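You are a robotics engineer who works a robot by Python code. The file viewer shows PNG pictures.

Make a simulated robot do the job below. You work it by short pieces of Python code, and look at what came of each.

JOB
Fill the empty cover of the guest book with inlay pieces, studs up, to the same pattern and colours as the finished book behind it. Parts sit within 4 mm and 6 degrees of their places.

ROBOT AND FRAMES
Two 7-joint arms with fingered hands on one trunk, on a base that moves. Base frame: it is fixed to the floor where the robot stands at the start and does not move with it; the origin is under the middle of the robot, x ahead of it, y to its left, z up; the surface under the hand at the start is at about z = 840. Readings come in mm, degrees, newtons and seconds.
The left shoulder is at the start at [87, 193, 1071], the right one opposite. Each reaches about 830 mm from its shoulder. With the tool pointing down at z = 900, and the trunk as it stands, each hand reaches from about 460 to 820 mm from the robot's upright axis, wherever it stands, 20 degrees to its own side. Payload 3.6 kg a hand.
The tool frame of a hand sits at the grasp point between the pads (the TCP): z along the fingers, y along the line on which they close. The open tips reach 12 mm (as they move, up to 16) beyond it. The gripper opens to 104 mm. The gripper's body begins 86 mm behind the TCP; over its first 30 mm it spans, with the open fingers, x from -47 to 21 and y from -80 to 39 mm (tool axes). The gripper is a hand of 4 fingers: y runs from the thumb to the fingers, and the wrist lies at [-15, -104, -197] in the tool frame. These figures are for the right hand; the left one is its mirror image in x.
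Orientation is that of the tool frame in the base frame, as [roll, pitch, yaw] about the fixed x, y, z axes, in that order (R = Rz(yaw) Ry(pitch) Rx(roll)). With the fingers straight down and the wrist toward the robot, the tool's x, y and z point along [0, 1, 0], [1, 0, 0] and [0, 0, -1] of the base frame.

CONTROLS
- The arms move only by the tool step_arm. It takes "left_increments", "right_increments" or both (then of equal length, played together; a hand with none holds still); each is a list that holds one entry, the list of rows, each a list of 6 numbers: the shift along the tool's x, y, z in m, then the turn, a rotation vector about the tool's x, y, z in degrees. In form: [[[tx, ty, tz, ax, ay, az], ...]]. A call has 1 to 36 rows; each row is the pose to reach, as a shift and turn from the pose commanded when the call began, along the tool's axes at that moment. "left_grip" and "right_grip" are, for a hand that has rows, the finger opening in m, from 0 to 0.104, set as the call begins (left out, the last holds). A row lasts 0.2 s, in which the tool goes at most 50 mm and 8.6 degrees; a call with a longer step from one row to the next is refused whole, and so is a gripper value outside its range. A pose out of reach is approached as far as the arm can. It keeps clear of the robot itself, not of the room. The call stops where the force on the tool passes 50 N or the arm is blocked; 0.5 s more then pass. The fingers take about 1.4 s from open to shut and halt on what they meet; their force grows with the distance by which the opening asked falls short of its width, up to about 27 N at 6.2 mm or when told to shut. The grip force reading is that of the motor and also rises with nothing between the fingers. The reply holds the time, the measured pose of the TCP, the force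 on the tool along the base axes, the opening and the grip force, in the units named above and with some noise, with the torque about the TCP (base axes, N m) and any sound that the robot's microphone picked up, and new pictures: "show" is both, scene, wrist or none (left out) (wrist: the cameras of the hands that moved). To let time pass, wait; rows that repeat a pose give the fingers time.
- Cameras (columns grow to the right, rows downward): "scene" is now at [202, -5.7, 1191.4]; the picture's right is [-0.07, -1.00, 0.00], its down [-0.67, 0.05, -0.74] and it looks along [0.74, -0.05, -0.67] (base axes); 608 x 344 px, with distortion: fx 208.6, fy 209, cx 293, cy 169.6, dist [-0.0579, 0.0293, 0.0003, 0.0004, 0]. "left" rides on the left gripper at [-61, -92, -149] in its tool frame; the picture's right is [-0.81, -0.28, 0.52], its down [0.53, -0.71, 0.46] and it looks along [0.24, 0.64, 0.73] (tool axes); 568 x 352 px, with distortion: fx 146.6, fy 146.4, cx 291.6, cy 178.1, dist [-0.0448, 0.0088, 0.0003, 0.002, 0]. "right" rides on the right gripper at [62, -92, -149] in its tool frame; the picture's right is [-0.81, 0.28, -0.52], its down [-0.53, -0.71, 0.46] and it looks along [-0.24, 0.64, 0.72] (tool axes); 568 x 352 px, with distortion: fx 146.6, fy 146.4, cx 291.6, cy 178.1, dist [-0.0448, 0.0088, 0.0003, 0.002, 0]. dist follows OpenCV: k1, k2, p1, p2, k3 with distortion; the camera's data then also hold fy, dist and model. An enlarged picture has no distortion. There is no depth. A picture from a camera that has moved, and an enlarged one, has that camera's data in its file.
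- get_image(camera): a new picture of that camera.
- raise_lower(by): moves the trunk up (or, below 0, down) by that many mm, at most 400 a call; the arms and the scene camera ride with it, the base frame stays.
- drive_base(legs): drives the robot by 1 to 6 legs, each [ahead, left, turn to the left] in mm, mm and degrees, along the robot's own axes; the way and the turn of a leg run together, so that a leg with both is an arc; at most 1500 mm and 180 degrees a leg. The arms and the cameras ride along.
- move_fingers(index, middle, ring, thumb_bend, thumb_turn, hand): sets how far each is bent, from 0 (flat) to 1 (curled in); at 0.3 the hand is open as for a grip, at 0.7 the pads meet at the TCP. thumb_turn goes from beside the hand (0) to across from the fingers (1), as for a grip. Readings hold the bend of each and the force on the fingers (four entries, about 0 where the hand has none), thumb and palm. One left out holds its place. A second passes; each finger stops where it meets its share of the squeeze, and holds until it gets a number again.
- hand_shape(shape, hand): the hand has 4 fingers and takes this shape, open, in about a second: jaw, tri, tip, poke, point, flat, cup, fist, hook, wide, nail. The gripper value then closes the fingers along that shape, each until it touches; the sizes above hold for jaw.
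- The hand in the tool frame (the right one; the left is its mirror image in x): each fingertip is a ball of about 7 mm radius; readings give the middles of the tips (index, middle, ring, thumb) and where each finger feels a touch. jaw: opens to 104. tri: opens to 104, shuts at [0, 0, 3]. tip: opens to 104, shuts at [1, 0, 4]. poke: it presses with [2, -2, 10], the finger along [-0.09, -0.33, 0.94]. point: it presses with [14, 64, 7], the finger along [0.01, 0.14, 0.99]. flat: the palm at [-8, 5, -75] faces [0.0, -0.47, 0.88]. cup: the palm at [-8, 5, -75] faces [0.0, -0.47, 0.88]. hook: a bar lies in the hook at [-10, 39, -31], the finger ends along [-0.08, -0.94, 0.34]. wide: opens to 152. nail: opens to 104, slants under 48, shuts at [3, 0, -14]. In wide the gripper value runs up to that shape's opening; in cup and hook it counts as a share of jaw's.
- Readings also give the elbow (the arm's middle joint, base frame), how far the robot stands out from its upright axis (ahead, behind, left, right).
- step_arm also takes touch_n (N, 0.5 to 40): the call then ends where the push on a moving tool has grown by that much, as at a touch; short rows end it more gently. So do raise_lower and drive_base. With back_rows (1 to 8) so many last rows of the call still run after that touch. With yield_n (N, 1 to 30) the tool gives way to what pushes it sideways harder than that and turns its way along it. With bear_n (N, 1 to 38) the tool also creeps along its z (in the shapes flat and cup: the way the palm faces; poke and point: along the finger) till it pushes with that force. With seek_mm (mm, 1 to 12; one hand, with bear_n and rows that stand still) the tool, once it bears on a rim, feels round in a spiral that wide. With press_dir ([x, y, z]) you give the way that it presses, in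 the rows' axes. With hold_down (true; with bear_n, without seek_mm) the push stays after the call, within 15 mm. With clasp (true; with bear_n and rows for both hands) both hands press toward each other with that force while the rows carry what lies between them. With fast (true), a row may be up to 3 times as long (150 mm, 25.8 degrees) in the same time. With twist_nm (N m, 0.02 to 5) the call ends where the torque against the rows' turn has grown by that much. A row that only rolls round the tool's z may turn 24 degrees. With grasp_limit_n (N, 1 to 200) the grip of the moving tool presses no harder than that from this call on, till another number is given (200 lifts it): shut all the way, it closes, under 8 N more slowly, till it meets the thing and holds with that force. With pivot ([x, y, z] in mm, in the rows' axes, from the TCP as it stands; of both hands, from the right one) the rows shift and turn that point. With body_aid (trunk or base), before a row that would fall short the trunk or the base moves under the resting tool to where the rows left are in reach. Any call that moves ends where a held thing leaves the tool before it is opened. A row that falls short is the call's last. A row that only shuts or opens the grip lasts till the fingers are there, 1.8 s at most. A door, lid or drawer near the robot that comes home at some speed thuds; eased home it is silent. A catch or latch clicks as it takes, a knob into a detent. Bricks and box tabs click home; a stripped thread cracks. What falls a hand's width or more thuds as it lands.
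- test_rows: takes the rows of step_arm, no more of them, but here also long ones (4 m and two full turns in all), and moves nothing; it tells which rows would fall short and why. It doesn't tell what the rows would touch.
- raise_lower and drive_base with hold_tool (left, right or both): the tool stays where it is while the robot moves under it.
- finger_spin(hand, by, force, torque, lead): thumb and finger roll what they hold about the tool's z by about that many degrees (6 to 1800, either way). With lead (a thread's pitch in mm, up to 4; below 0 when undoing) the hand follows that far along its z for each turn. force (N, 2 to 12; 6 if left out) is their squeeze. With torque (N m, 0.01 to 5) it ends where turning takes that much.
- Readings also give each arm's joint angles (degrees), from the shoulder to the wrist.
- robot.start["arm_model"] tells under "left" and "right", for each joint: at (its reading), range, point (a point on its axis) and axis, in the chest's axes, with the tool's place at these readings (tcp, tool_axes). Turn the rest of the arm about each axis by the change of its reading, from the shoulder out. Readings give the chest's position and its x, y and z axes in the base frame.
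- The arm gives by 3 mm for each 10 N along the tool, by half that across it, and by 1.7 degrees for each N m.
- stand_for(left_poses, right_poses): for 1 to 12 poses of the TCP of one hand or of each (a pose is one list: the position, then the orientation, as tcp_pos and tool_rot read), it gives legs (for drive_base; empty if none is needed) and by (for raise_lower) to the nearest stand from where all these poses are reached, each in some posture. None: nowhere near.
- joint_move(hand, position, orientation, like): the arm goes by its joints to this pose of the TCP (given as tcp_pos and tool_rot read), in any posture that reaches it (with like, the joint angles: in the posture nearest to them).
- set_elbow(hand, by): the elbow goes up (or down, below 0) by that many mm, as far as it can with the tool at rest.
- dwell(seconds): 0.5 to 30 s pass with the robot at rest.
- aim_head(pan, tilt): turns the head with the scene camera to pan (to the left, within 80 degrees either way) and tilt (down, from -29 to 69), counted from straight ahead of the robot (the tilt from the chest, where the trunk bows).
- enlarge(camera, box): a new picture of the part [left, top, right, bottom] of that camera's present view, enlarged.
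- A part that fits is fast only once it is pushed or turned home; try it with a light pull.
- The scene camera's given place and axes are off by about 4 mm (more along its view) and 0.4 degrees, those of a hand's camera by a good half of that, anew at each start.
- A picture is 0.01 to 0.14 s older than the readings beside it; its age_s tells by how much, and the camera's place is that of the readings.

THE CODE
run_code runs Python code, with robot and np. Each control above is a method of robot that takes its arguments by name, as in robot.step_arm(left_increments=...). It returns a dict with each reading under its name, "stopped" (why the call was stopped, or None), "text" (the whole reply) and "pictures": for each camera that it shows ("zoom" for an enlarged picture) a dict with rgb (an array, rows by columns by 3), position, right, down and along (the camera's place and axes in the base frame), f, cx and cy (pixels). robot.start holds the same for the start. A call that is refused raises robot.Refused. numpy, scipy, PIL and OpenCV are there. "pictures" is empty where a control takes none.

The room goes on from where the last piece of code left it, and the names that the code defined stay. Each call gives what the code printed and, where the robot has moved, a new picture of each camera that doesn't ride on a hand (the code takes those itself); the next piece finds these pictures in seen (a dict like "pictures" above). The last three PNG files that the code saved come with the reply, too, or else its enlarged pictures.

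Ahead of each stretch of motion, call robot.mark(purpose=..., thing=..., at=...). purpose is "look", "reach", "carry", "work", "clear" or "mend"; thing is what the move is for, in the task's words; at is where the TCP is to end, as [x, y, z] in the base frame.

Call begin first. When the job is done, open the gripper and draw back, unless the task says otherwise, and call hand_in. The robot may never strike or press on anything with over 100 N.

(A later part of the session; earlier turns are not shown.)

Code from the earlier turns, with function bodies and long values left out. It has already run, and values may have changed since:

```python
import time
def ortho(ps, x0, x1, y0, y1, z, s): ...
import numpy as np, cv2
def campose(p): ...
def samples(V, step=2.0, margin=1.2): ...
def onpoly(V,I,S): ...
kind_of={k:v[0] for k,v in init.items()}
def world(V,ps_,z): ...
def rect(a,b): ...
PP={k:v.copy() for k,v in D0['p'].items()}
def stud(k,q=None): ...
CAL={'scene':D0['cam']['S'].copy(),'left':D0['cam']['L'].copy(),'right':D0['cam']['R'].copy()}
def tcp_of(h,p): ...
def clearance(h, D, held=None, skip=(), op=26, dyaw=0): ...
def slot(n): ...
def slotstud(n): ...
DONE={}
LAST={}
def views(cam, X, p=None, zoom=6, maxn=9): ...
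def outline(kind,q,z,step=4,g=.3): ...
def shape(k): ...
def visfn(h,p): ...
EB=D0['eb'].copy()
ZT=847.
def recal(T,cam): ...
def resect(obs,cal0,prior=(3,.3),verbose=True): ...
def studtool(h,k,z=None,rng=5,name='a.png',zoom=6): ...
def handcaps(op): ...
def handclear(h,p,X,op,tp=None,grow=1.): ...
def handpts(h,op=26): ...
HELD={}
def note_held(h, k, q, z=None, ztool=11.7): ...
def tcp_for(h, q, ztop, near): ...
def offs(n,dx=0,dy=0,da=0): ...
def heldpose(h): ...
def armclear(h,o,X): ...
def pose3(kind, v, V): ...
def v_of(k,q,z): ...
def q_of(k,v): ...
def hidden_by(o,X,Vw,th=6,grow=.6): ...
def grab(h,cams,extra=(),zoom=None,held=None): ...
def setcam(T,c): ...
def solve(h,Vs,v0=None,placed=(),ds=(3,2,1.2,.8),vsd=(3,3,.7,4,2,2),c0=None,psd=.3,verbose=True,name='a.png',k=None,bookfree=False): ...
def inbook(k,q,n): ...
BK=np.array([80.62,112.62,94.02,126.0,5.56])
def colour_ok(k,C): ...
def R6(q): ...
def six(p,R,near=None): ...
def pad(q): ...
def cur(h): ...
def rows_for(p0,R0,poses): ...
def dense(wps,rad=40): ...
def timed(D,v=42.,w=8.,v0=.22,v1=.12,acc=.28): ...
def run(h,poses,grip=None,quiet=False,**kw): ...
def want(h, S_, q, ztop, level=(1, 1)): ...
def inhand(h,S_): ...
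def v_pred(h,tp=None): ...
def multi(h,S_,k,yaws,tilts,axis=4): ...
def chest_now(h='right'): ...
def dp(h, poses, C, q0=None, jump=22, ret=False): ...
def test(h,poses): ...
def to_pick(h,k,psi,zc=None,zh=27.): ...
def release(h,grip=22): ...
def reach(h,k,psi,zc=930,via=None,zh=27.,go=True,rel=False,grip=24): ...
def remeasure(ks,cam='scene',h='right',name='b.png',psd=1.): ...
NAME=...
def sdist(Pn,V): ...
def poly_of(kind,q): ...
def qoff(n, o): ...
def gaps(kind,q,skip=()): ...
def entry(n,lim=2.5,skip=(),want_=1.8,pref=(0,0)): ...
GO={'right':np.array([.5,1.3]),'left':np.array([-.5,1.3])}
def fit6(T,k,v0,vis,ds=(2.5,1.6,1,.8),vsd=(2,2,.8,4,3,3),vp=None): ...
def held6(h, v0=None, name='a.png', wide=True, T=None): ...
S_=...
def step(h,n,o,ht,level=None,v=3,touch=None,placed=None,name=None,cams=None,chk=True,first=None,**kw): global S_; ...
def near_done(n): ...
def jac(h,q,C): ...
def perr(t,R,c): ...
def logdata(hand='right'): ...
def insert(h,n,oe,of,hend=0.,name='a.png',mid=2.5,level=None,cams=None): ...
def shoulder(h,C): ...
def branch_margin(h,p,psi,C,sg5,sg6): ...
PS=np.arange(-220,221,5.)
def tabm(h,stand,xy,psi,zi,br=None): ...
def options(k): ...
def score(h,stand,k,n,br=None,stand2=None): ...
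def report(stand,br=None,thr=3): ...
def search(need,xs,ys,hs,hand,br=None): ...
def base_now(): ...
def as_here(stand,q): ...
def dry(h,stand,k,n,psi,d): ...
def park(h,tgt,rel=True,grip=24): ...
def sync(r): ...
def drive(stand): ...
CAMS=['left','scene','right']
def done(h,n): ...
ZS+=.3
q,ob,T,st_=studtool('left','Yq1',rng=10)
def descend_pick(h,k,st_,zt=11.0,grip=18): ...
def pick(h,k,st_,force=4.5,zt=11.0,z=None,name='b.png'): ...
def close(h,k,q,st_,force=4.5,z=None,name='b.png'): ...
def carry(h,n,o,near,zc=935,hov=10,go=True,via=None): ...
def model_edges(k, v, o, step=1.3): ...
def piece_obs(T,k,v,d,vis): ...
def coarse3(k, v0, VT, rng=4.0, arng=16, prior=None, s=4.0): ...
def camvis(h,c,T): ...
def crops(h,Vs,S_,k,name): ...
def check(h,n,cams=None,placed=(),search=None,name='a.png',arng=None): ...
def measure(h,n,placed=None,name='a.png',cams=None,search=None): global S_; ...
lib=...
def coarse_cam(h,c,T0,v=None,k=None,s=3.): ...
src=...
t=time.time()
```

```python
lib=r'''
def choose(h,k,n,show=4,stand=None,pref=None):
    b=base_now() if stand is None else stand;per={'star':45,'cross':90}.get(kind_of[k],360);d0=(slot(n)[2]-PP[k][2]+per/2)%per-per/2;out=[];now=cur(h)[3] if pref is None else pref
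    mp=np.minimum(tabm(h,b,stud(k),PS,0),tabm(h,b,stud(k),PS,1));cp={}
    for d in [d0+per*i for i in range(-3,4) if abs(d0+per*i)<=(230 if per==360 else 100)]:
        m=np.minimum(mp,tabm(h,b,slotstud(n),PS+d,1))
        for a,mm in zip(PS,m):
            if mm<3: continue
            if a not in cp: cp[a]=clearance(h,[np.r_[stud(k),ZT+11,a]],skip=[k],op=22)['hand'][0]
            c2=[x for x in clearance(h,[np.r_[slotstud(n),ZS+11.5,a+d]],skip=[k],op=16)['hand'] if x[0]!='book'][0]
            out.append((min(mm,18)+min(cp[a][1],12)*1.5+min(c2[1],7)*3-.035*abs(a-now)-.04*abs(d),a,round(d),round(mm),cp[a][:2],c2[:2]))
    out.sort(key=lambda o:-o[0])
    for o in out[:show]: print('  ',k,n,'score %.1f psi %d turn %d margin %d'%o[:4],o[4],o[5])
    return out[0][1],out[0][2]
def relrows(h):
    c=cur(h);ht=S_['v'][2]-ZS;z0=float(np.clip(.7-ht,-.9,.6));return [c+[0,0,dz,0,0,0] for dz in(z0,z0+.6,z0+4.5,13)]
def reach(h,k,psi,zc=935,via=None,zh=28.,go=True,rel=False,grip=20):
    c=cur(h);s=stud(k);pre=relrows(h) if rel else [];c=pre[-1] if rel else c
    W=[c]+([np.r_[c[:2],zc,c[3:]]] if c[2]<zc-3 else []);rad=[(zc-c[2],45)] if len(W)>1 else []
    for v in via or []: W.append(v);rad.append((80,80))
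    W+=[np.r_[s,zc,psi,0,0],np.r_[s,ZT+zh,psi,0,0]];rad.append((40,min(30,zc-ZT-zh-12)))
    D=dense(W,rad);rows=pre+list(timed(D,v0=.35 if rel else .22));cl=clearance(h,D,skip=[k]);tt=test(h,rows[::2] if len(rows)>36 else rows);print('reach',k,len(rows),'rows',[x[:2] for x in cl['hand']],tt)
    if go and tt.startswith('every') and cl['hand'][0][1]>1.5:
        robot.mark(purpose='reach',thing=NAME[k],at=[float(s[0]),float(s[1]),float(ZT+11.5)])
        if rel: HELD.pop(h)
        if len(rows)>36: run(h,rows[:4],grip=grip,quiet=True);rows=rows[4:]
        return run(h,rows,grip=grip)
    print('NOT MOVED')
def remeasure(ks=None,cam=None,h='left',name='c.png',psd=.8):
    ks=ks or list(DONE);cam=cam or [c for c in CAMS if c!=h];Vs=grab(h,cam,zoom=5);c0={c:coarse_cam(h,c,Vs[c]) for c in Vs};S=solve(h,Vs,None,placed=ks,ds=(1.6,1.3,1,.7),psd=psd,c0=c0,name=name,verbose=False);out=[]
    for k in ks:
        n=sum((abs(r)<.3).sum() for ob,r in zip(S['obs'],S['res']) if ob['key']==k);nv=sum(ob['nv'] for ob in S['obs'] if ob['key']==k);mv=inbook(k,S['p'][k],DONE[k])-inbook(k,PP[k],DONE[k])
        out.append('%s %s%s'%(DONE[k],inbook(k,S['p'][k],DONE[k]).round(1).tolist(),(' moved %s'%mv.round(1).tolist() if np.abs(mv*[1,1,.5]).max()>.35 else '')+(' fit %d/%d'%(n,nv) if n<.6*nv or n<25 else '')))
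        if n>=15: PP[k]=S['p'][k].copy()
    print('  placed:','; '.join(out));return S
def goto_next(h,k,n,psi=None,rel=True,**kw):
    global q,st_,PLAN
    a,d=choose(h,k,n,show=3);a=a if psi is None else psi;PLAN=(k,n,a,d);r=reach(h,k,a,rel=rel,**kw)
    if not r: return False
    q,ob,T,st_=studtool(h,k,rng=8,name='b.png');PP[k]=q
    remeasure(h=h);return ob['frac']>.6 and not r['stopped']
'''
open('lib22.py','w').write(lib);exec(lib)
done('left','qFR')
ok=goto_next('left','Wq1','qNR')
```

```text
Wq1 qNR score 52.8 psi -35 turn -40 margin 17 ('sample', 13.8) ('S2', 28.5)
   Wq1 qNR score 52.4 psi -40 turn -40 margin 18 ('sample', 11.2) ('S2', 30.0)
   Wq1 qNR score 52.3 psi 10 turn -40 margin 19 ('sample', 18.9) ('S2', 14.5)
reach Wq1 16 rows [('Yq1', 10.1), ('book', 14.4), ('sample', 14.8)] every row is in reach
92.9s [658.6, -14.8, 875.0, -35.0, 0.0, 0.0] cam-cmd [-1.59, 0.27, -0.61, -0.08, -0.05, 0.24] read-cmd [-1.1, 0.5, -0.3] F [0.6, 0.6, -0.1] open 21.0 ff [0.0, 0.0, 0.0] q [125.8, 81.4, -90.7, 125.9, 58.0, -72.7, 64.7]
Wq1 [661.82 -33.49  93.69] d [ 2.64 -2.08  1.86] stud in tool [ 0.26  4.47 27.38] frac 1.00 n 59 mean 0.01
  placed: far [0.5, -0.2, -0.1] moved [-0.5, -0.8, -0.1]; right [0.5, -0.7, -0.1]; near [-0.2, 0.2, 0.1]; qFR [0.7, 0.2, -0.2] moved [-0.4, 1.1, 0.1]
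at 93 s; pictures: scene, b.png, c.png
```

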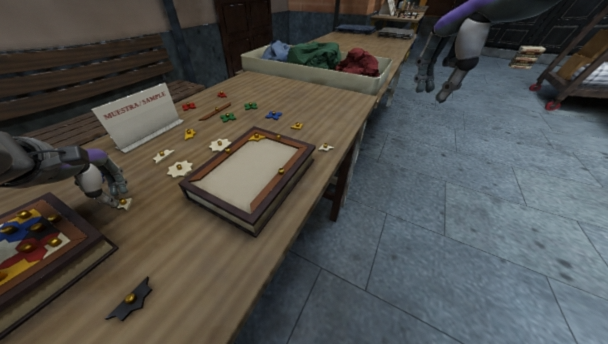

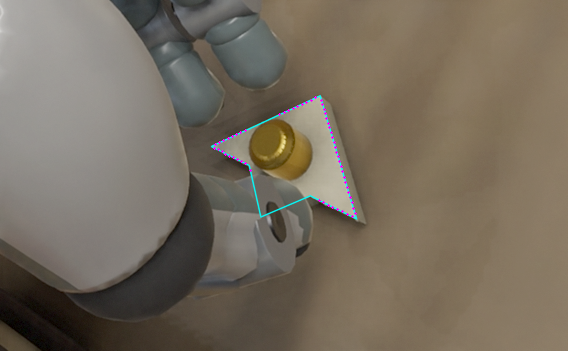

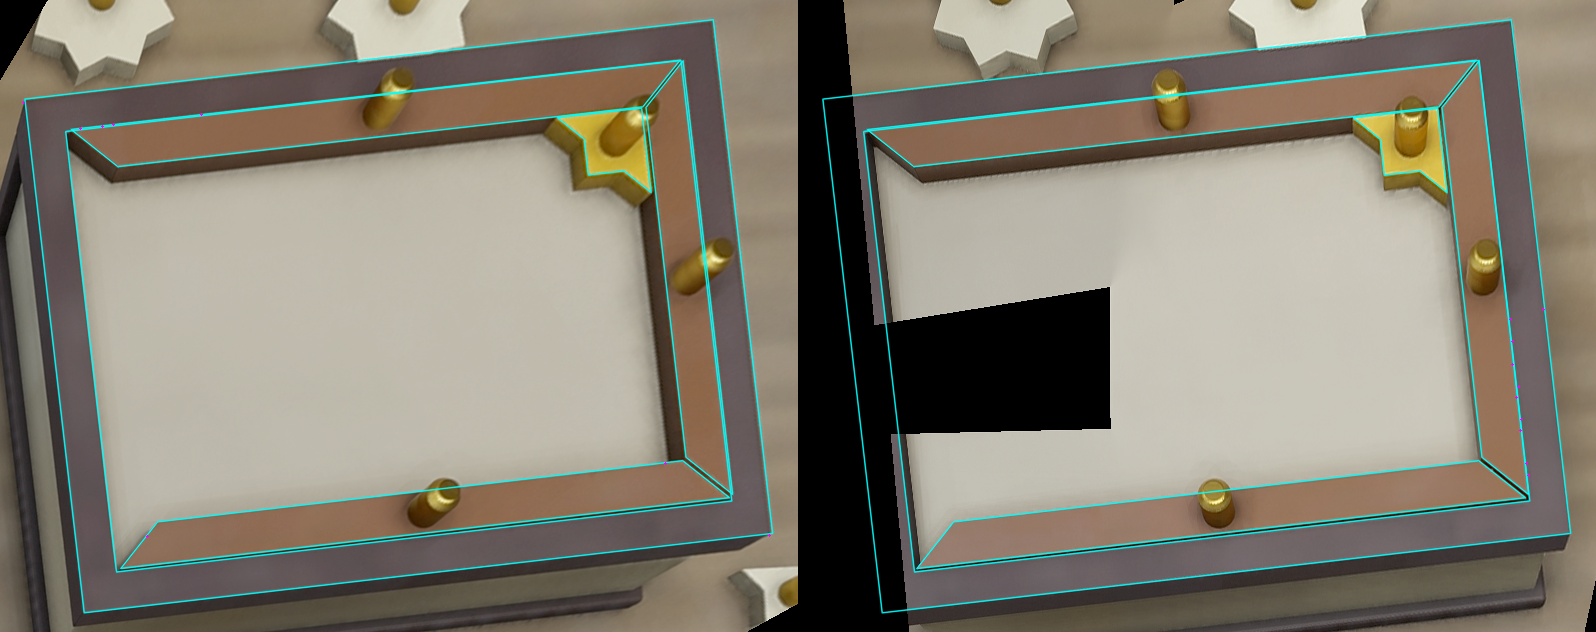

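```python
lib=r'''
ZG={'left':11.3,'right':11.8}
def depth(h,k,q,T,z=None):
    z=ZT if z is None else z;vis=visfn(h,T[0]);v,n,nv,_=fit6(T,k,v_of(k,q,z),vis,ds=(1.,.8,.8),vsd=(5,5,5,3,.15,.15));tp,Rt=tcp_of(h,LAST[h][1]);return ((v[:3]-tp)@Rt)[2],n
def relrows(h):
    c=cur(h);ht=S_['v'][2]-ZS;z0=float(np.clip(.9-ht,0.1,1.));return [c+[0,0,dz,0,0,0] for dz in(z0,z0+.7,z0+4.5,13)]
def pick(h,k,st_,force=4.5,z=None,name='b.png'):
    zt=ZG[h];r=descend_pick(h,k,st_,zt)
    q,ob,T,st_=studtool(h,k,z=z,rng=2,name=None);PP[k]=q;ff=max(r[h+'_finger forces'][i] for i in(0,1,4));zr=r[h+'_tcp_pos'][2]-(ZT if z is None else z)+.3
    zv,n=depth(h,k,q,T,z);ze=.45*st_[2]+.3*zr+.25*np.clip(zv,st_[2]-2,st_[2]+2);print('  z cam %.1f read %.1f vision %.1f (%d) -> %.1f'%(st_[2],zr,zv,n,ze))
    if ff<.25 and ze>zt+.7:
        c=cur(h);r=run(h,[c-[0,0,min(2.5,ze-zt+.1),0,0,0]],touch_n=2.5);q,ob,T,st_=studtool(h,k,z=z,rng=2,name=None);PP[k]=q
    if abs(st_[0]-GO[h][0])>2.8 or ob['frac']<.5 or st_[2]>zt+2.2: print('NOT CLOSED');return None
    return close(h,k,q,st_,force,z,name)
def close(h,k,q,st_,force=4.5,z=None,name='b.png'):
    r=run(h,[cur(h)],grip=0,grasp_limit_n=force);note_held(h,k,q,z=z,ztool=ZG[h]);HELD[h]['s'][:2]=(HELD[h]['s'][:2]+2*GO[h])/3;v,fr=held6(h,name=name)
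    if np.linalg.norm(HELD[h]['s'][:2]-GO[h])>2.5 or fr<.7: note_held(h,k,q,z=z,ztool=ZG[h]);HELD[h]['s'][:2]=GO[h]
    tz=[t[2] for t in r.get(h+'_touch',[]) if t];ff=r[h+'_finger forces']
    ok=not r['stopped'] and ff[4]>1.5 and ff[0]+ff[1]>1.5 and not (min(tz)>5 and r[h+'_mean force'][2]>.4 and max(tz)<8.5)
    if not ok: print('DOUBTFUL GRIP')
    return r if ok else None
'''
open('lib23.py','w').write(lib);exec(lib)
print(depth('left','Wq1',q,views('left',outline('quarter',q,ZT),LAST['left'][1])))
o_=np.array([2.,1.5,0]);r=pick('left','Wq1',st_)
if r:
    r=carry('left','qNR',o_,PLAN[2]+PLAN[3],zc=936,hov=9.5)
    if r: _=measure('left','qNR',search=True)
```

```text
(np.float64(26.63111025804128), np.int64(42))
94.4s [660.8, -16.3, 858.5, -35.0, -0.0, 0.1] cam-cmd [-0.09, 1.84, 0.17, -0.08, 0.07, 0.23] read-cmd [-0.2, 2.3, 0.4] F [0.5, 0.3, -0.2] open 18.5 ff [0.0, 0.0, 0.0] q [123.8, 81.2, -91.5, 125.2, 55.8, -70.6, 65.5]
Wq1 [661.99 -32.55  93.73] d [0.18 0.94 0.04] stud in tool [-1.1   1.05 11.74] frac 1.00 n 37 mean -0.00
  z cam 11.7 read 12.2 vision 11.0 (27) -> 11.7
95.5s [660.8, -16.3, 858.5, -35.0, -0.0, 0.1] cam-cmd [-0.01, 1.85, 0.35, -0.07, 0.06, 0.24] read-cmd [-0.1, 2.3, 0.6] F [0.3, -0.3, 1.0] open 4.7 ff [2.4, 2.3, 3.7] q [123.8, 81.2, -91.5, 125.2, 55.9, -70.6, 65.5] | left_mean force: [-0.09, 0.24, -0.14] | left_touch: [[-4.1, 4.0, 4.0], [4.7, 4.7, 4.4], None, [0.0, -4.2, 4.5]]
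held Wq1 [-1.37  0.64 11.3 ] 128.82
  in hand Wq1 [ 0.47  1.1  11.24] dyaw 129.81 normal in tool [ 0.  -0.5] fit 15/19
carry Wq1 qNR [ 448.2 -326.4  911.9  -78.2    0.     0. ] 19 rows {'hand': [('book', 10.1), ('sample', 21.1), ('L2', 29.9)], 'piece': [('book', 3.5), ('L2', 20.9), ('S2', 27.2)]} every row is in reach
99.8s [448.2, -326.4, 911.9, -78.2, 0.0, 0.0] cam-cmd [0.28, -0.72, 0.82, -0.06, -0.09, -0.16] read-cmd [-0.7, 0.3, 0.4] F [0.5, 0.7, -0.6] open 2.1 ff [2.1, 2.9, 3.9] q [129.2, 22.9, -88.6, 92.2, 68.6, -66.0, 46.3] | left_touch: [[-3.6, 4.7, 4.3], [6.6, 5.2, 4.2], None, [0.6, -5.6, 4.0]]
  fit left 32/39 scene 58/67 right 39/46 sd [0.24, 0.38, 0.33, 0.59, 1.38, 0.8] in tool [1.15, -0.42, 11.52] 135.16 tcp-cmd [-1.65, -0.6, 1.0]
  => off [0.77 2.55 5.33] height 10.49 tilt [-1.2  -3.43]
  gaps {'S2': 2.76, 'L1': -0.25} neighbours moved {}
at 100 s; pictures: scene, b.png, a.png
```

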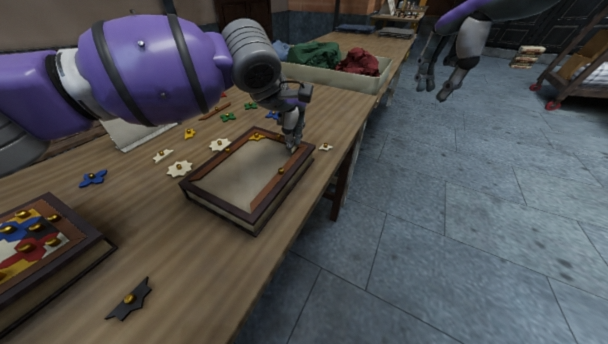

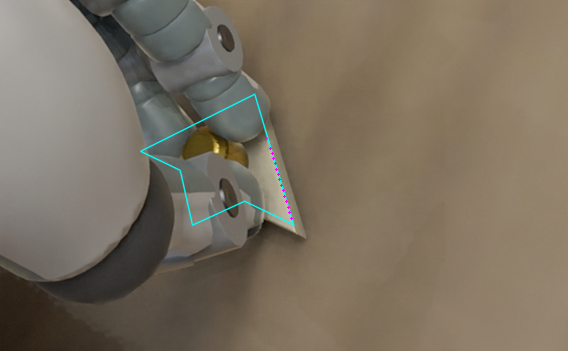

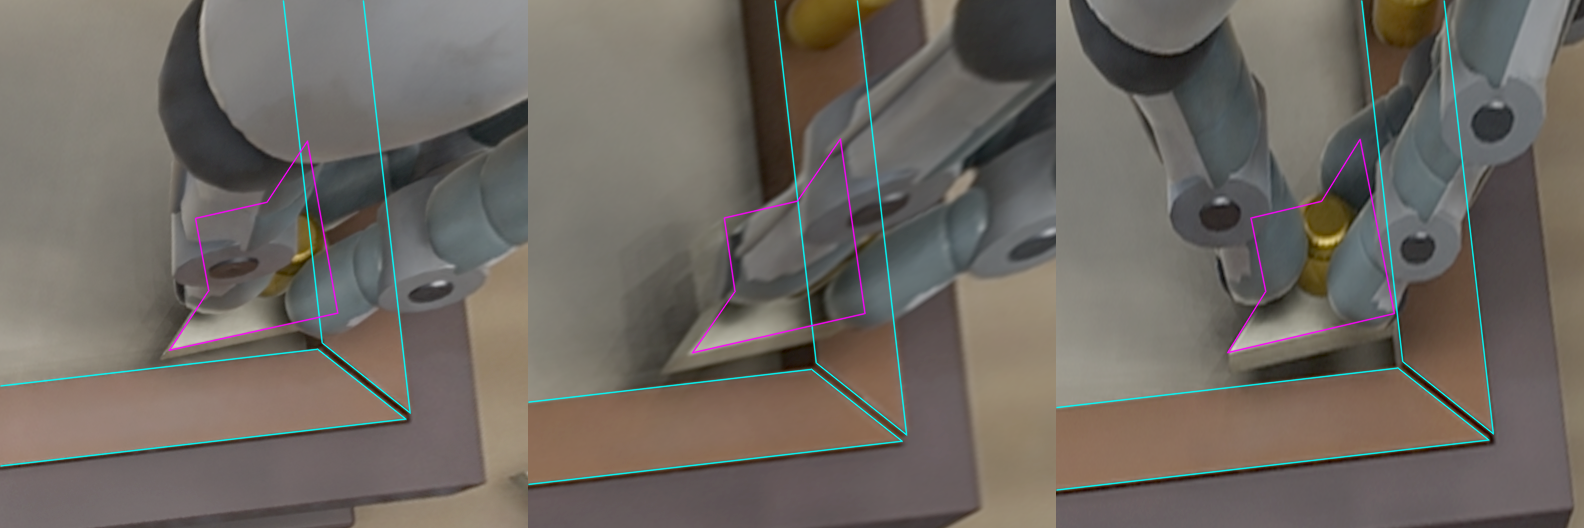

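```python
def slide_in(h,n,oe,of,hend=.9,level=(.7,.7),hmid=1.6,touch=2.5):
    h0=S_['v'][2]-ZS;W=[cur(h)]
    if h0>6.5: W.append(want(h,S_,qoff(n,oe),ZS+max(7.2,h0-3) if h0>7.5 else ZS+h0-.3,level=level))
    W+=[want(h,S_,qoff(n,oe),ZS+hmid,level=level),want(h,S_,qoff(n,of),ZS+hend,level=level)]
    r=run(h,timed(dense(W,1.),v=2.8,w=3,v0=.8,v1=.35,acc=.4),touch_n=touch);return measure(h,n)
_=slide_in('left','qNR',o_,(-1.8,-1.7,0))
```

```text
102.2s [446.4, -331.1, 902.6, -83.6, 1.0, 2.3] cam-cmd [0.12, -0.47, 0.34, -0.07, 0.12, -0.24] read-cmd [-0.1, 0.4, -0.4] F [-0.1, 0.3, 1.0] open 2.1 ff [2.2, 3.9, 5.0] q [127.0, 22.9, -87.2, 88.6, 73.5, -63.3, 37.0] | left_touch: [[-4.1, 3.1, 3.4], [6.8, 5.1, 5.3], None, [1.0, -4.9, 4.1]] | stopped in row 7 (left hand): the force on the tool changed by as much as was asked; the commanded pose now lies on the row's line, as far along as the tool got
  fit left 14/17 scene 19/29 right 20/24 sd [0.23, 0.4, 0.43, 0.98, 1.73, 1.93] in tool [1.46, -0.23, 11.49] 134.94 tcp-cmd [-1.42, -0.55, 0.05]
  => off [-0.03 -0.81 -0.25] height 0.18 tilt [ 0.09 -0.84]
  gaps {'S2': 0.36, 'L1': 0.63} neighbours moved {}
at 102 s; pictures: scene, a.png
```

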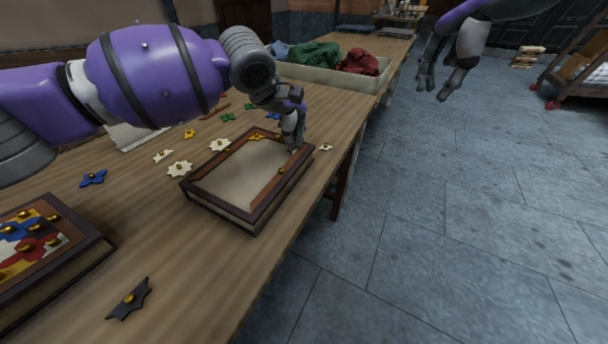

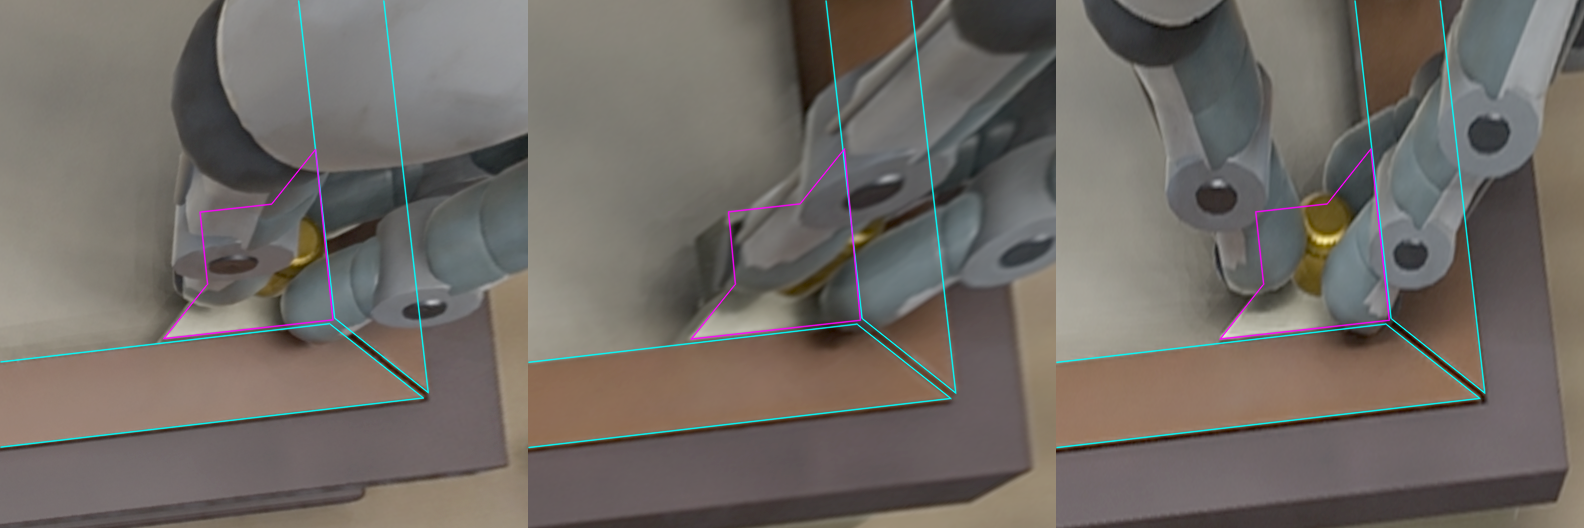

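```python
_=step('left','qNR',(-1.6,-1.1,0),.9,v=1.2,touch=3,level=(0,0))
```

```text
step [-1.52, -0.47, 0.72, 0.25, -0.01, 0.0]
103.2s [446.0, -330.5, 903.6, -83.3, 1.0, 2.3] cam-cmd [0.24, -0.33, -0.84, -0.36, 0.1, -0.15] read-cmd [0.1, -0.4, -0.7] F [1.3, 0.9, 2.3] open 2.1 ff [1.8, 4.4, 5.5] q [127.0, 22.7, -87.2, 88.6, 73.3, -63.3, 37.3] | left_touch: [[-3.8, 3.0, 3.5], [6.0, 4.6, 6.0], None, [0.9, -4.7, 4.5]]
  fit left 14/16 scene 20/26 right 20/23 sd [0.23, 0.39, 0.39, 0.96, 1.74, 1.66] in tool [1.77, -0.25, 11.41] 135.28 tcp-cmd [-0.93, -0.43, -0.83]
  => off [-0.78 -1.04  0.12] height 0.09 tilt [ 0.09 -0.5 ]
  gaps {'S2': 0.15, 'L1': -0.09} neighbours moved {}
at 103 s; pictures: scene, a.png
```

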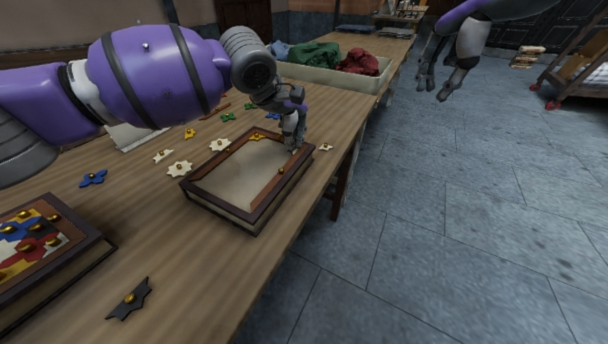

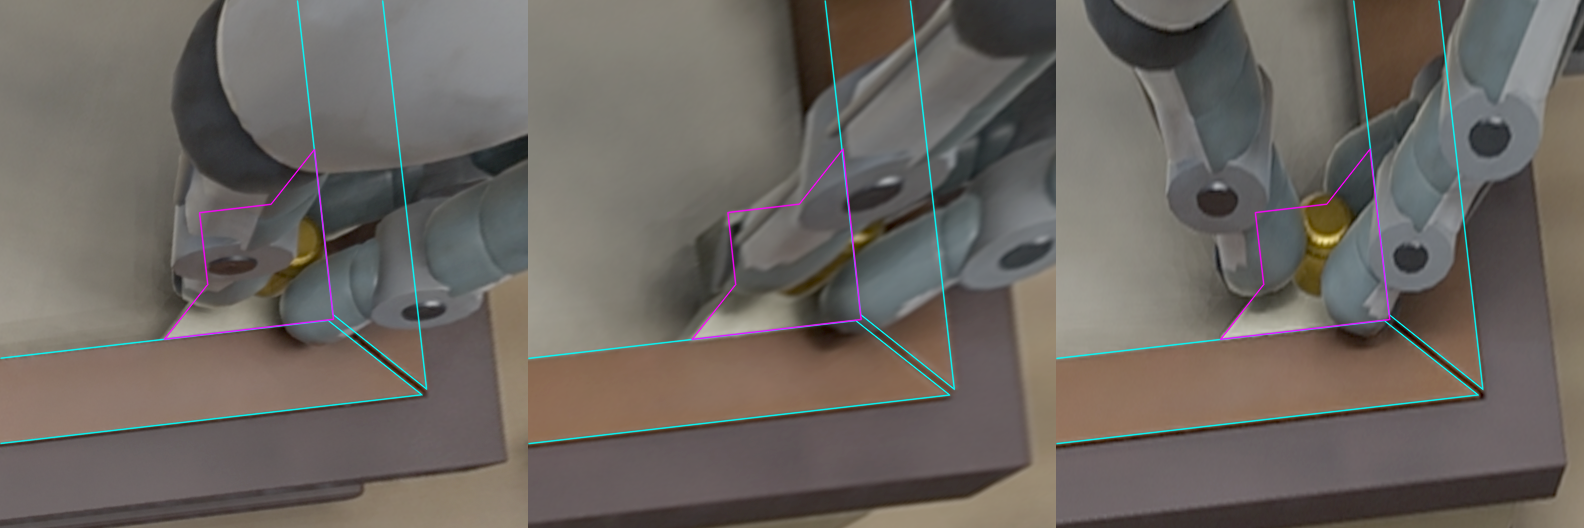

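```python
def relrows(h):
    c=cur(h);ht=S_['v'][2]-ZS;fz=max(0,LAST[h][0][h+'_force'][2]-.5);z0=float(np.clip(1.1-ht+.3*fz,0.2,1.7));return [c+[0,0,dz,0,0,0] for dz in(z0,z0+.8,z0+4.5,13.5)]
done('left','qNR')
ok=goto_next('left','B1','cFR')
```

```text
B1 cFR score 56.0 psi -105 turn -6 margin 33 ('sign', 48.0) ('Yq1', 7.3)
   B1 cFR score 55.8 psi -110 turn -6 margin 29 ('sign', 48.0) ('Yq1', 8.8)
   B1 cFR score 55.6 psi -115 turn -6 margin 22 ('sign', 48.4) ('Yq1', 10.4)
reach B1 20 rows [('Wq1', 11.1), ('book', 15.2), ('L2', 22.2)] every row is in reach
107.6s [803.1, -7.1, 875.0, -105.0, 0.0, 0.0] cam-cmd [0.75, -0.53, -1.07, 0.04, 0.05, -0.13] read-cmd [0.9, -0.2, -0.6] F [-0.4, 0.0, -0.3] open 18.3 ff [0.0, 0.0, 0.0] q [113.6, 62.0, -69.4, 52.5, 112.9, -80.4, -66.9]
B1 [802.87  -7.39  12.88] d [-0.24 -0.29  0.01] stud in tool [-1.07  0.07 26.93] frac 0.98 n 89 mean -0.09
  placed: far [0.5, -0.3, -0.1]; right [0.0, -0.6, -0.2] moved [-0.4, 0.1, -0.1]; near [-0.3, 0.2, -0.0]; qFR [0.6, 0.2, -0.1]; qNR [-0.4, -0.6, 0.7] moved [0.4, 0.4, 0.6]
at 108 s; pictures: scene, b.png, c.png
```

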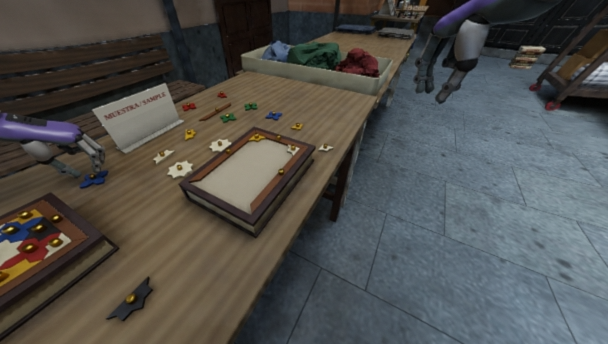

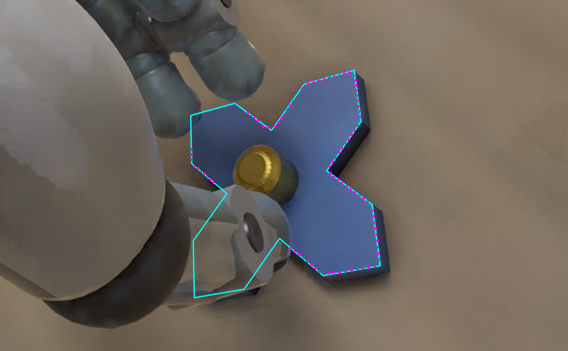

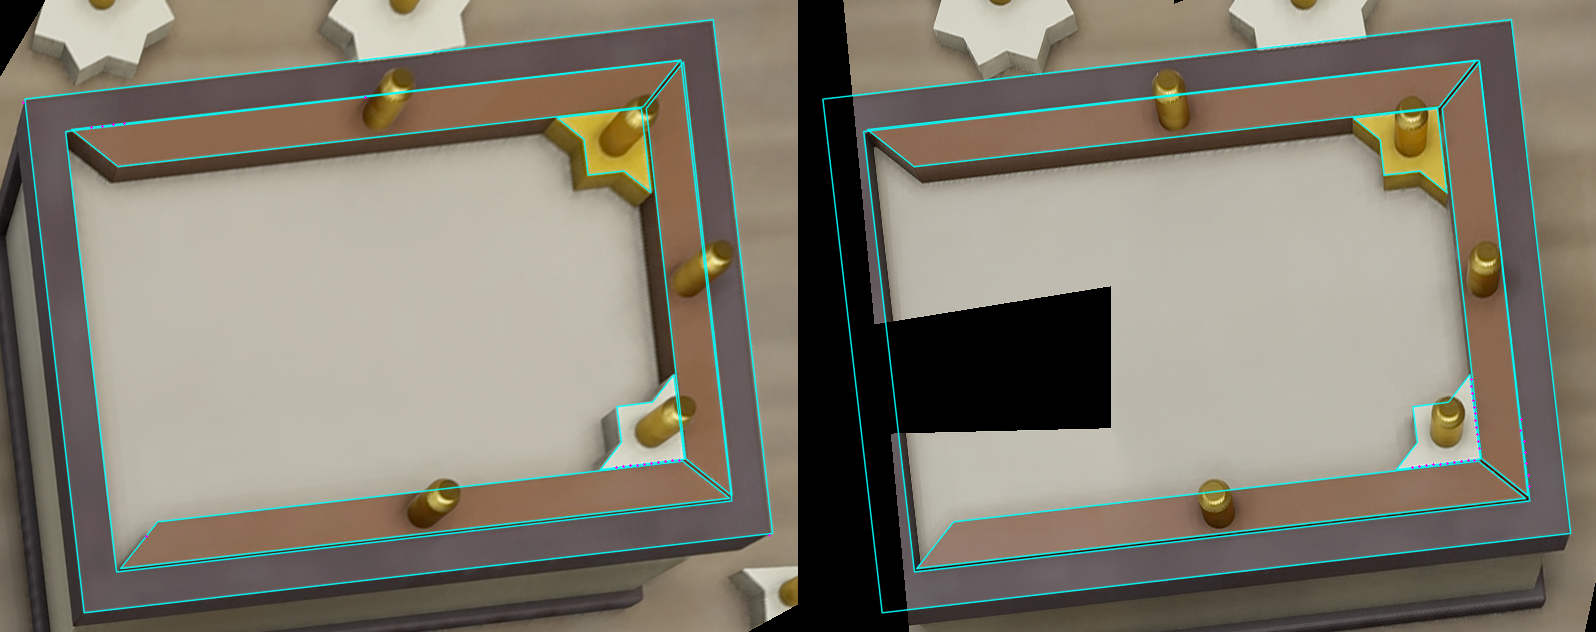

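```python
o_=np.array([-1.8,2.,0]);print(gaps('cross',qoff('cFR',o_)));r=pick('left','B1',st_)
if r:
    r=carry('left','cFR',o_,PLAN[2]+PLAN[3],zc=936,hov=9.5)
    if r: _=measure('left','cFR',search=True)
```

```text
{'wall': np.float64(18.844264068712), 'L2': np.float64(2.8787836865253222), 'S2': np.float64(3.447695294823598), 'Yq1': np.float64(2.349315684655431)}
108.8s [802.8, -5.9, 858.8, -105.0, 0.0, -0.0] cam-cmd [0.04, -0.58, 0.47, -0.01, 0.07, -0.05] read-cmd [0.3, -0.0, -0.4] F [-0.2, 0.4, 1.2] open 16.7 ff [0.1, 0.0, 0.8] q [113.8, 62.7, -73.2, 53.2, 115.5, -77.8, -67.9] | left_touch: [None, None, None, [-3.1, -20.6, 12.9]]
B1 [803.23  -7.15  12.74] d [ 0.36  0.24 -0.14] stud in tool [ 0.58  0.58 12.34] frac 0.98 n 55 mean -0.03
  z cam 12.3 read 11.7 vision 12.2 (54) -> 12.1
109.9s [802.8, -5.9, 858.8, -105.0, 0.0, -0.0] cam-cmd [0.08, 0.69, 0.57, 0.1, 0.19, -0.07] read-cmd [0.8, -0.6, -0.1] F [-0.7, 0.2, 1.8] open 1.4 ff [2.4, 3.5, 5.2] q [113.7, 62.9, -73.2, 53.7, 115.5, -77.7, -67.8] | left_mean force: [0.11, 0.38, 1.53] | left_touch: [[-3.8, 5.4, 5.9], [6.0, 5.6, 4.5], None, [-0.6, -5.6, 4.9]]
held B1 [ 0.44  1.19 11.3 ] 117.62
  in hand B1 [ 1.13  0.64 11.38] dyaw 119.38 normal in tool [-0.6  0.3] fit 59/59
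carry B1 cFR [ 525.6 -296.5  912.1 -112.8    0.     0. ] 19 rows {'hand': [('Yq1', 11.7), ('book', 12.5), ('L2', 24.5)], 'piece': [('book', 5.9), ('Yq1', 7.8), ('L2', 16.6)]} every row is in reach
114.2s [525.6, -296.5, 912.1, -112.8, 0.0, 0.0] cam-cmd [-1.34, 0.3, -0.14, -0.13, -0.12, 0.0] read-cmd [-1.1, 0.5, -0.6] F [0.0, 0.9, 0.3] open 0.7 ff [3.2, 5.2, 6.0] q [124.0, 31.2, -81.1, 77.4, 98.8, -62.8, -18.5] | left_touch: [[-4.9, 2.4, 4.7], [5.3, 6.1, 4.4], None, [-0.7, -4.7, 4.5]]
  fit left 62/87 scene 81/99 right 111/125 sd [0.11, 0.12, 0.14, 0.27, 0.37, 0.36] in tool [0.96, 0.61, 11.46] 121.47 tcp-cmd [-2.44, 0.15, -0.59]
  => off [-4.86  2.74  2.1 ] height 8.67 tilt [-0.43 -1.02]
  gaps {'L2': 5.96, 'S2': 4.2, 'Yq1': 3.64} neighbours moved {}
at 114 s; pictures: scene, b.png, a.png
```

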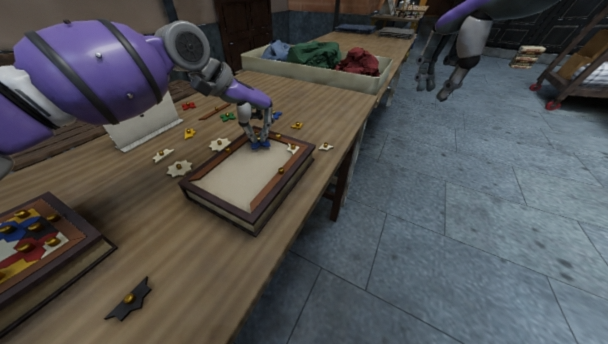

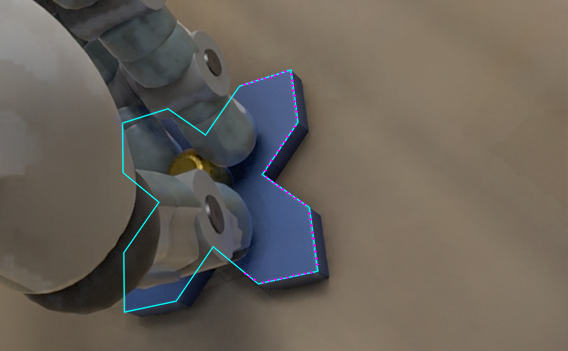

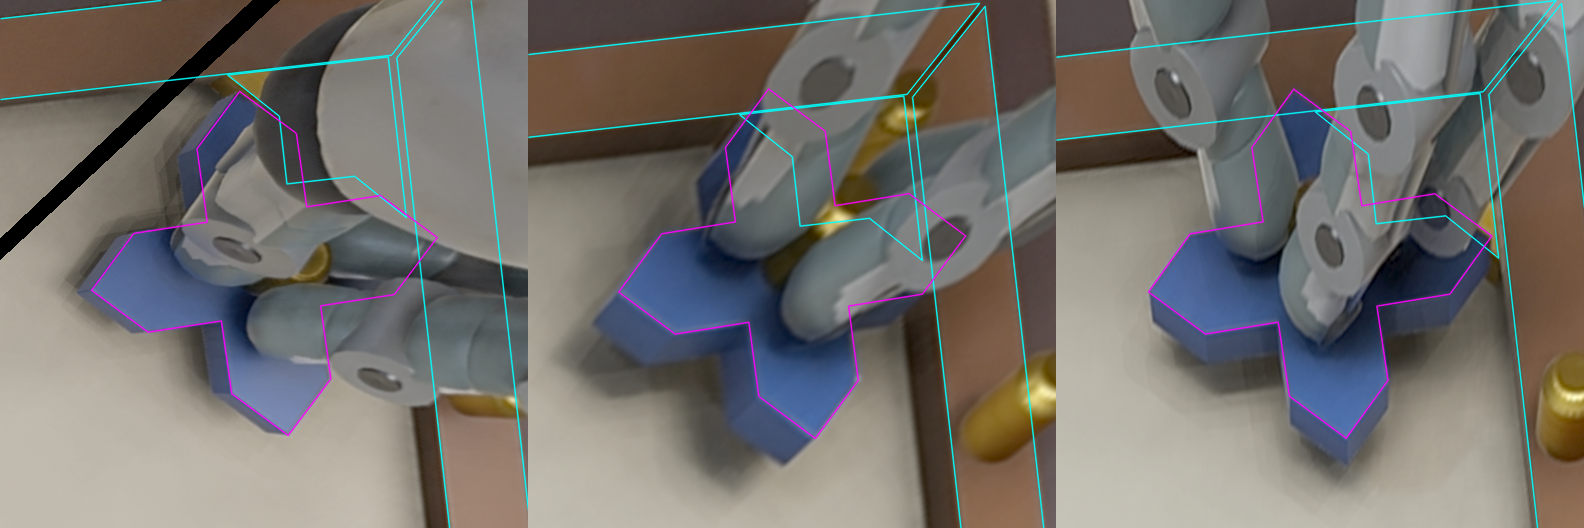

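```python
_=slide_in('left','cFR',(-2.2,2.2,0),(1.4,-1.4,0),hend=1.2,hmid=2.2,touch=3)
```

```text
115.6s [532.0, -299.8, 904.4, -114.9, 0.3, 0.7] cam-cmd [-0.76, 0.38, 0.37, 0.18, -0.15, -0.01] read-cmd [-1.3, 1.4, -0.1] F [-1.6, 1.8, 0.6] open 0.6 ff [4.0, 4.2, 7.0] q [122.7, 29.8, -80.1, 73.3, 100.7, -63.9, -23.6] | left_touch: [[-3.7, 3.0, 4.0], [5.3, 5.1, 4.1], None, [-0.7, -5.4, 4.1]]
  fit left 54/57 scene 61/67 right 71/78 sd [0.11, 0.14, 0.16, 0.29, 0.42, 0.44] in tool [0.55, 0.41, 11.28] 120.56 tcp-cmd [-2.9, -0.02, -0.54]
  => off [ 0.67 -1.17 -0.72] height 1.44 tilt [-0.39  0.73]
  gaps {'L2': 0.4, 'S2': 0.29, 'Yq1': -1.07} neighbours moved {}
at 116 s; pictures: scene, a.png
```

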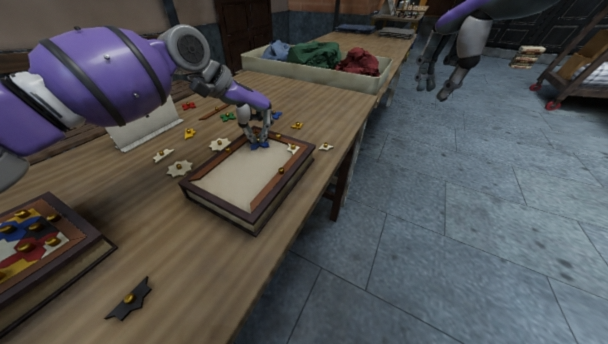

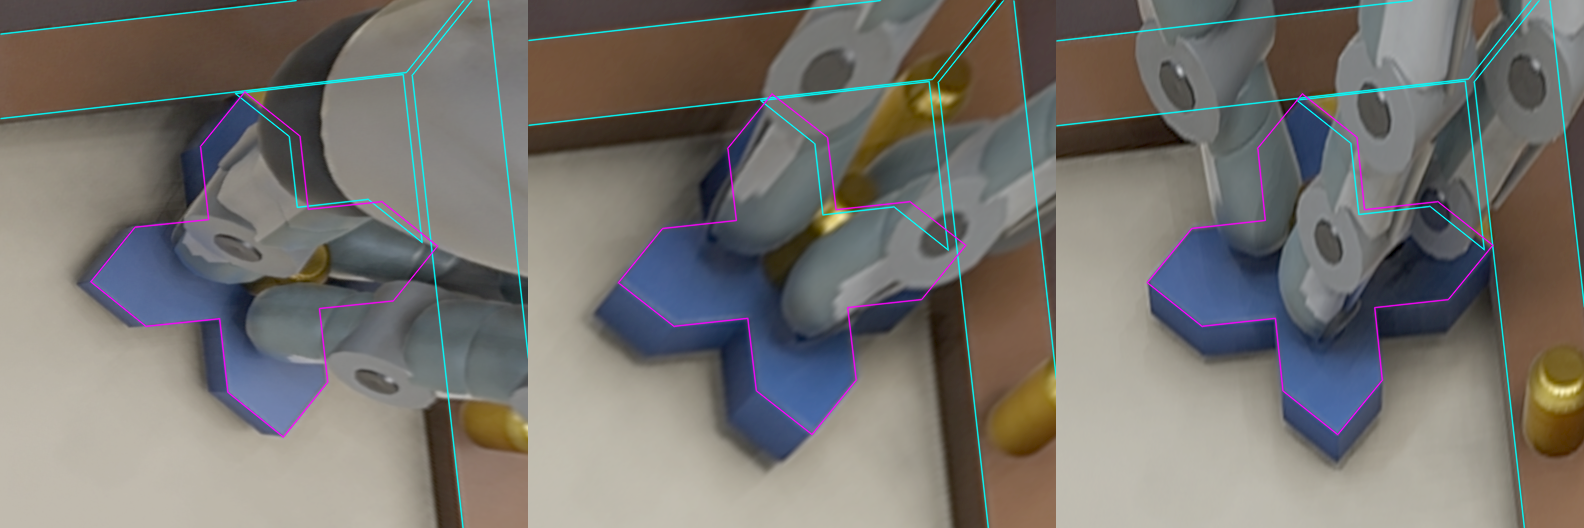

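```python
done('left','cFR');PP['Yq1']=qoff('qFR',(1.0,-1.1,0))
b=base_now()
for k,n in[('K1','hR'),('K1','hL'),('Wh1','hFR'),('Yh1','hNR')]: choose('left',k,n,show=3)
print([(a,[x[:2] for x in clearance('left',[np.r_[slotstud('hR'),ZS+11.5,a]],op=14)['hand'] if x[0]!='book'][0]) for a in range(-220,60,10)])
for a in(-160,-168,-175): print(a,dry('left',b,'K1','hR',a+216,-216))
for dy in(-30,-60): choose('left','K1','hR',show=2,stand=b+[0,dy,0])
```

```text
K1 hR score 19.6 psi 65 turn -216 margin 20 ('Yh1', 62.3) ('S2', -0.5)
   K1 hR score 14.9 psi 70 turn -216 margin 26 ('Yh1', 64.9) ('S2', -2.0)
   K1 hR score 12.9 psi 60 turn -216 margin 6 ('Yh1', 59.8) ('S2', 1.1)
   K1 hL score 51.9 psi -55 turn -36 margin 16 ('Yh1', 67.1) ('L1', 66.3)
   K1 hL score 49.9 psi -50 turn -36 margin 15 ('Yh1', 64.5) ('L1', 67.8)
   K1 hL score 48.3 psi -60 turn -36 margin 13 ('Yh1', 69.7) ('L1', 65.2)
   Wh1 hFR score 44.9 psi 20 turn -184 margin 20 ('St1', 43.5) ('B1', 8.3)
   Wh1 hFR score 44.4 psi 25 turn -184 margin 23 ('St1', 45.5) ('B1', 6.9)
   Wh1 hFR score 41.0 psi 30 turn -184 margin 22 ('St1', 47.7) ('B1', 5.8)
   Yh1 hNR score 50.1 psi -60 turn -123 margin 21 ('sample', 50.1) ('L1', 8.2)
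   Yh1 hNR score 50.0 psi -65 turn -123 margin 18 ('sample', 53.8) ('L1', 6.9)
   Yh1 hNR score 50.0 psi -55 turn -123 margin 24 ('sample', 46.4) ('L1', 9.7)
[(-220, ('S2', 0.7)), (-210, ('S2', 3.2)), (-200, ('S2', 5.7)), (-190, ('S2', 8.0)), (-180, ('S2', 7.3)), (-170, ('S2', 4.6)), (-160, ('S2', 1.7)), (-150, ('S2', -1.3)), (-140, ('S2', -4.2)), (-130, ('S2', -6.9)), (-120, ('S2', -7.0)), (-110, ('S2', -7.0)), (-100, ('S2', -6.7)), (-90, ('S2', -4.9)), (-80, ('S2', -4.8)), (-70, ('S2', -6.3)), (-60, ('S2', -7.0)), (-50, ('S2', -7.0)), (-40, ('S2', -6.7)), (-30, ('S2', -4.2)), (-20, ('S2', -1.4)), (-10, ('S2', 1.5)), (0, ('S2', 4.3)), (10, ('B1', 3.4)), (20, ('B1', 3.3)), (30, ('B1', 4.8)), (40, ('S2', 4.1)), (50, ('S2', 1.6))]
-160 every row is in reach
-168 left hand would fall short: row 6, 7 (row 6: the arm is stretched; short by 12.0 mm and 4.0 degrees; the last pose is in reach with the trunk moved by -100.0 mm; with body_aid the robot looks for a place from which the rows are in reach)
-175 left hand would fall short: row 6, 7 (row 6: the arm is stretched; short by 26.0 mm and 8.0 degrees; no clear posture reaches the last pose from here; it does with the base 100.0 mm ahead and 0.0 to the left; it does with the tool turned by [-19.0, -23.0, 0.0] degrees about the base axes; with body_aid the robot looks for a place from which the rows are in reach)
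   K1 hR score 34.0 psi 45 turn -216 margin 14 ('Yh1', 51.4) ('S2', 5.5)
   K1 hR score 33.9 psi 50 turn -216 margin 20 ('Yh1', 54.1) ('S2', 4.1)
   K1 hR score 43.1 psi 35 turn -216 margin 18 ('Yh1', 46.8) ('S2', 8.4)
   K1 hR score 42.9 psi 40 turn -216 margin 21 ('Yh1', 49.0) ('S2', 7.0)
at 116 s; pictures: scene
```

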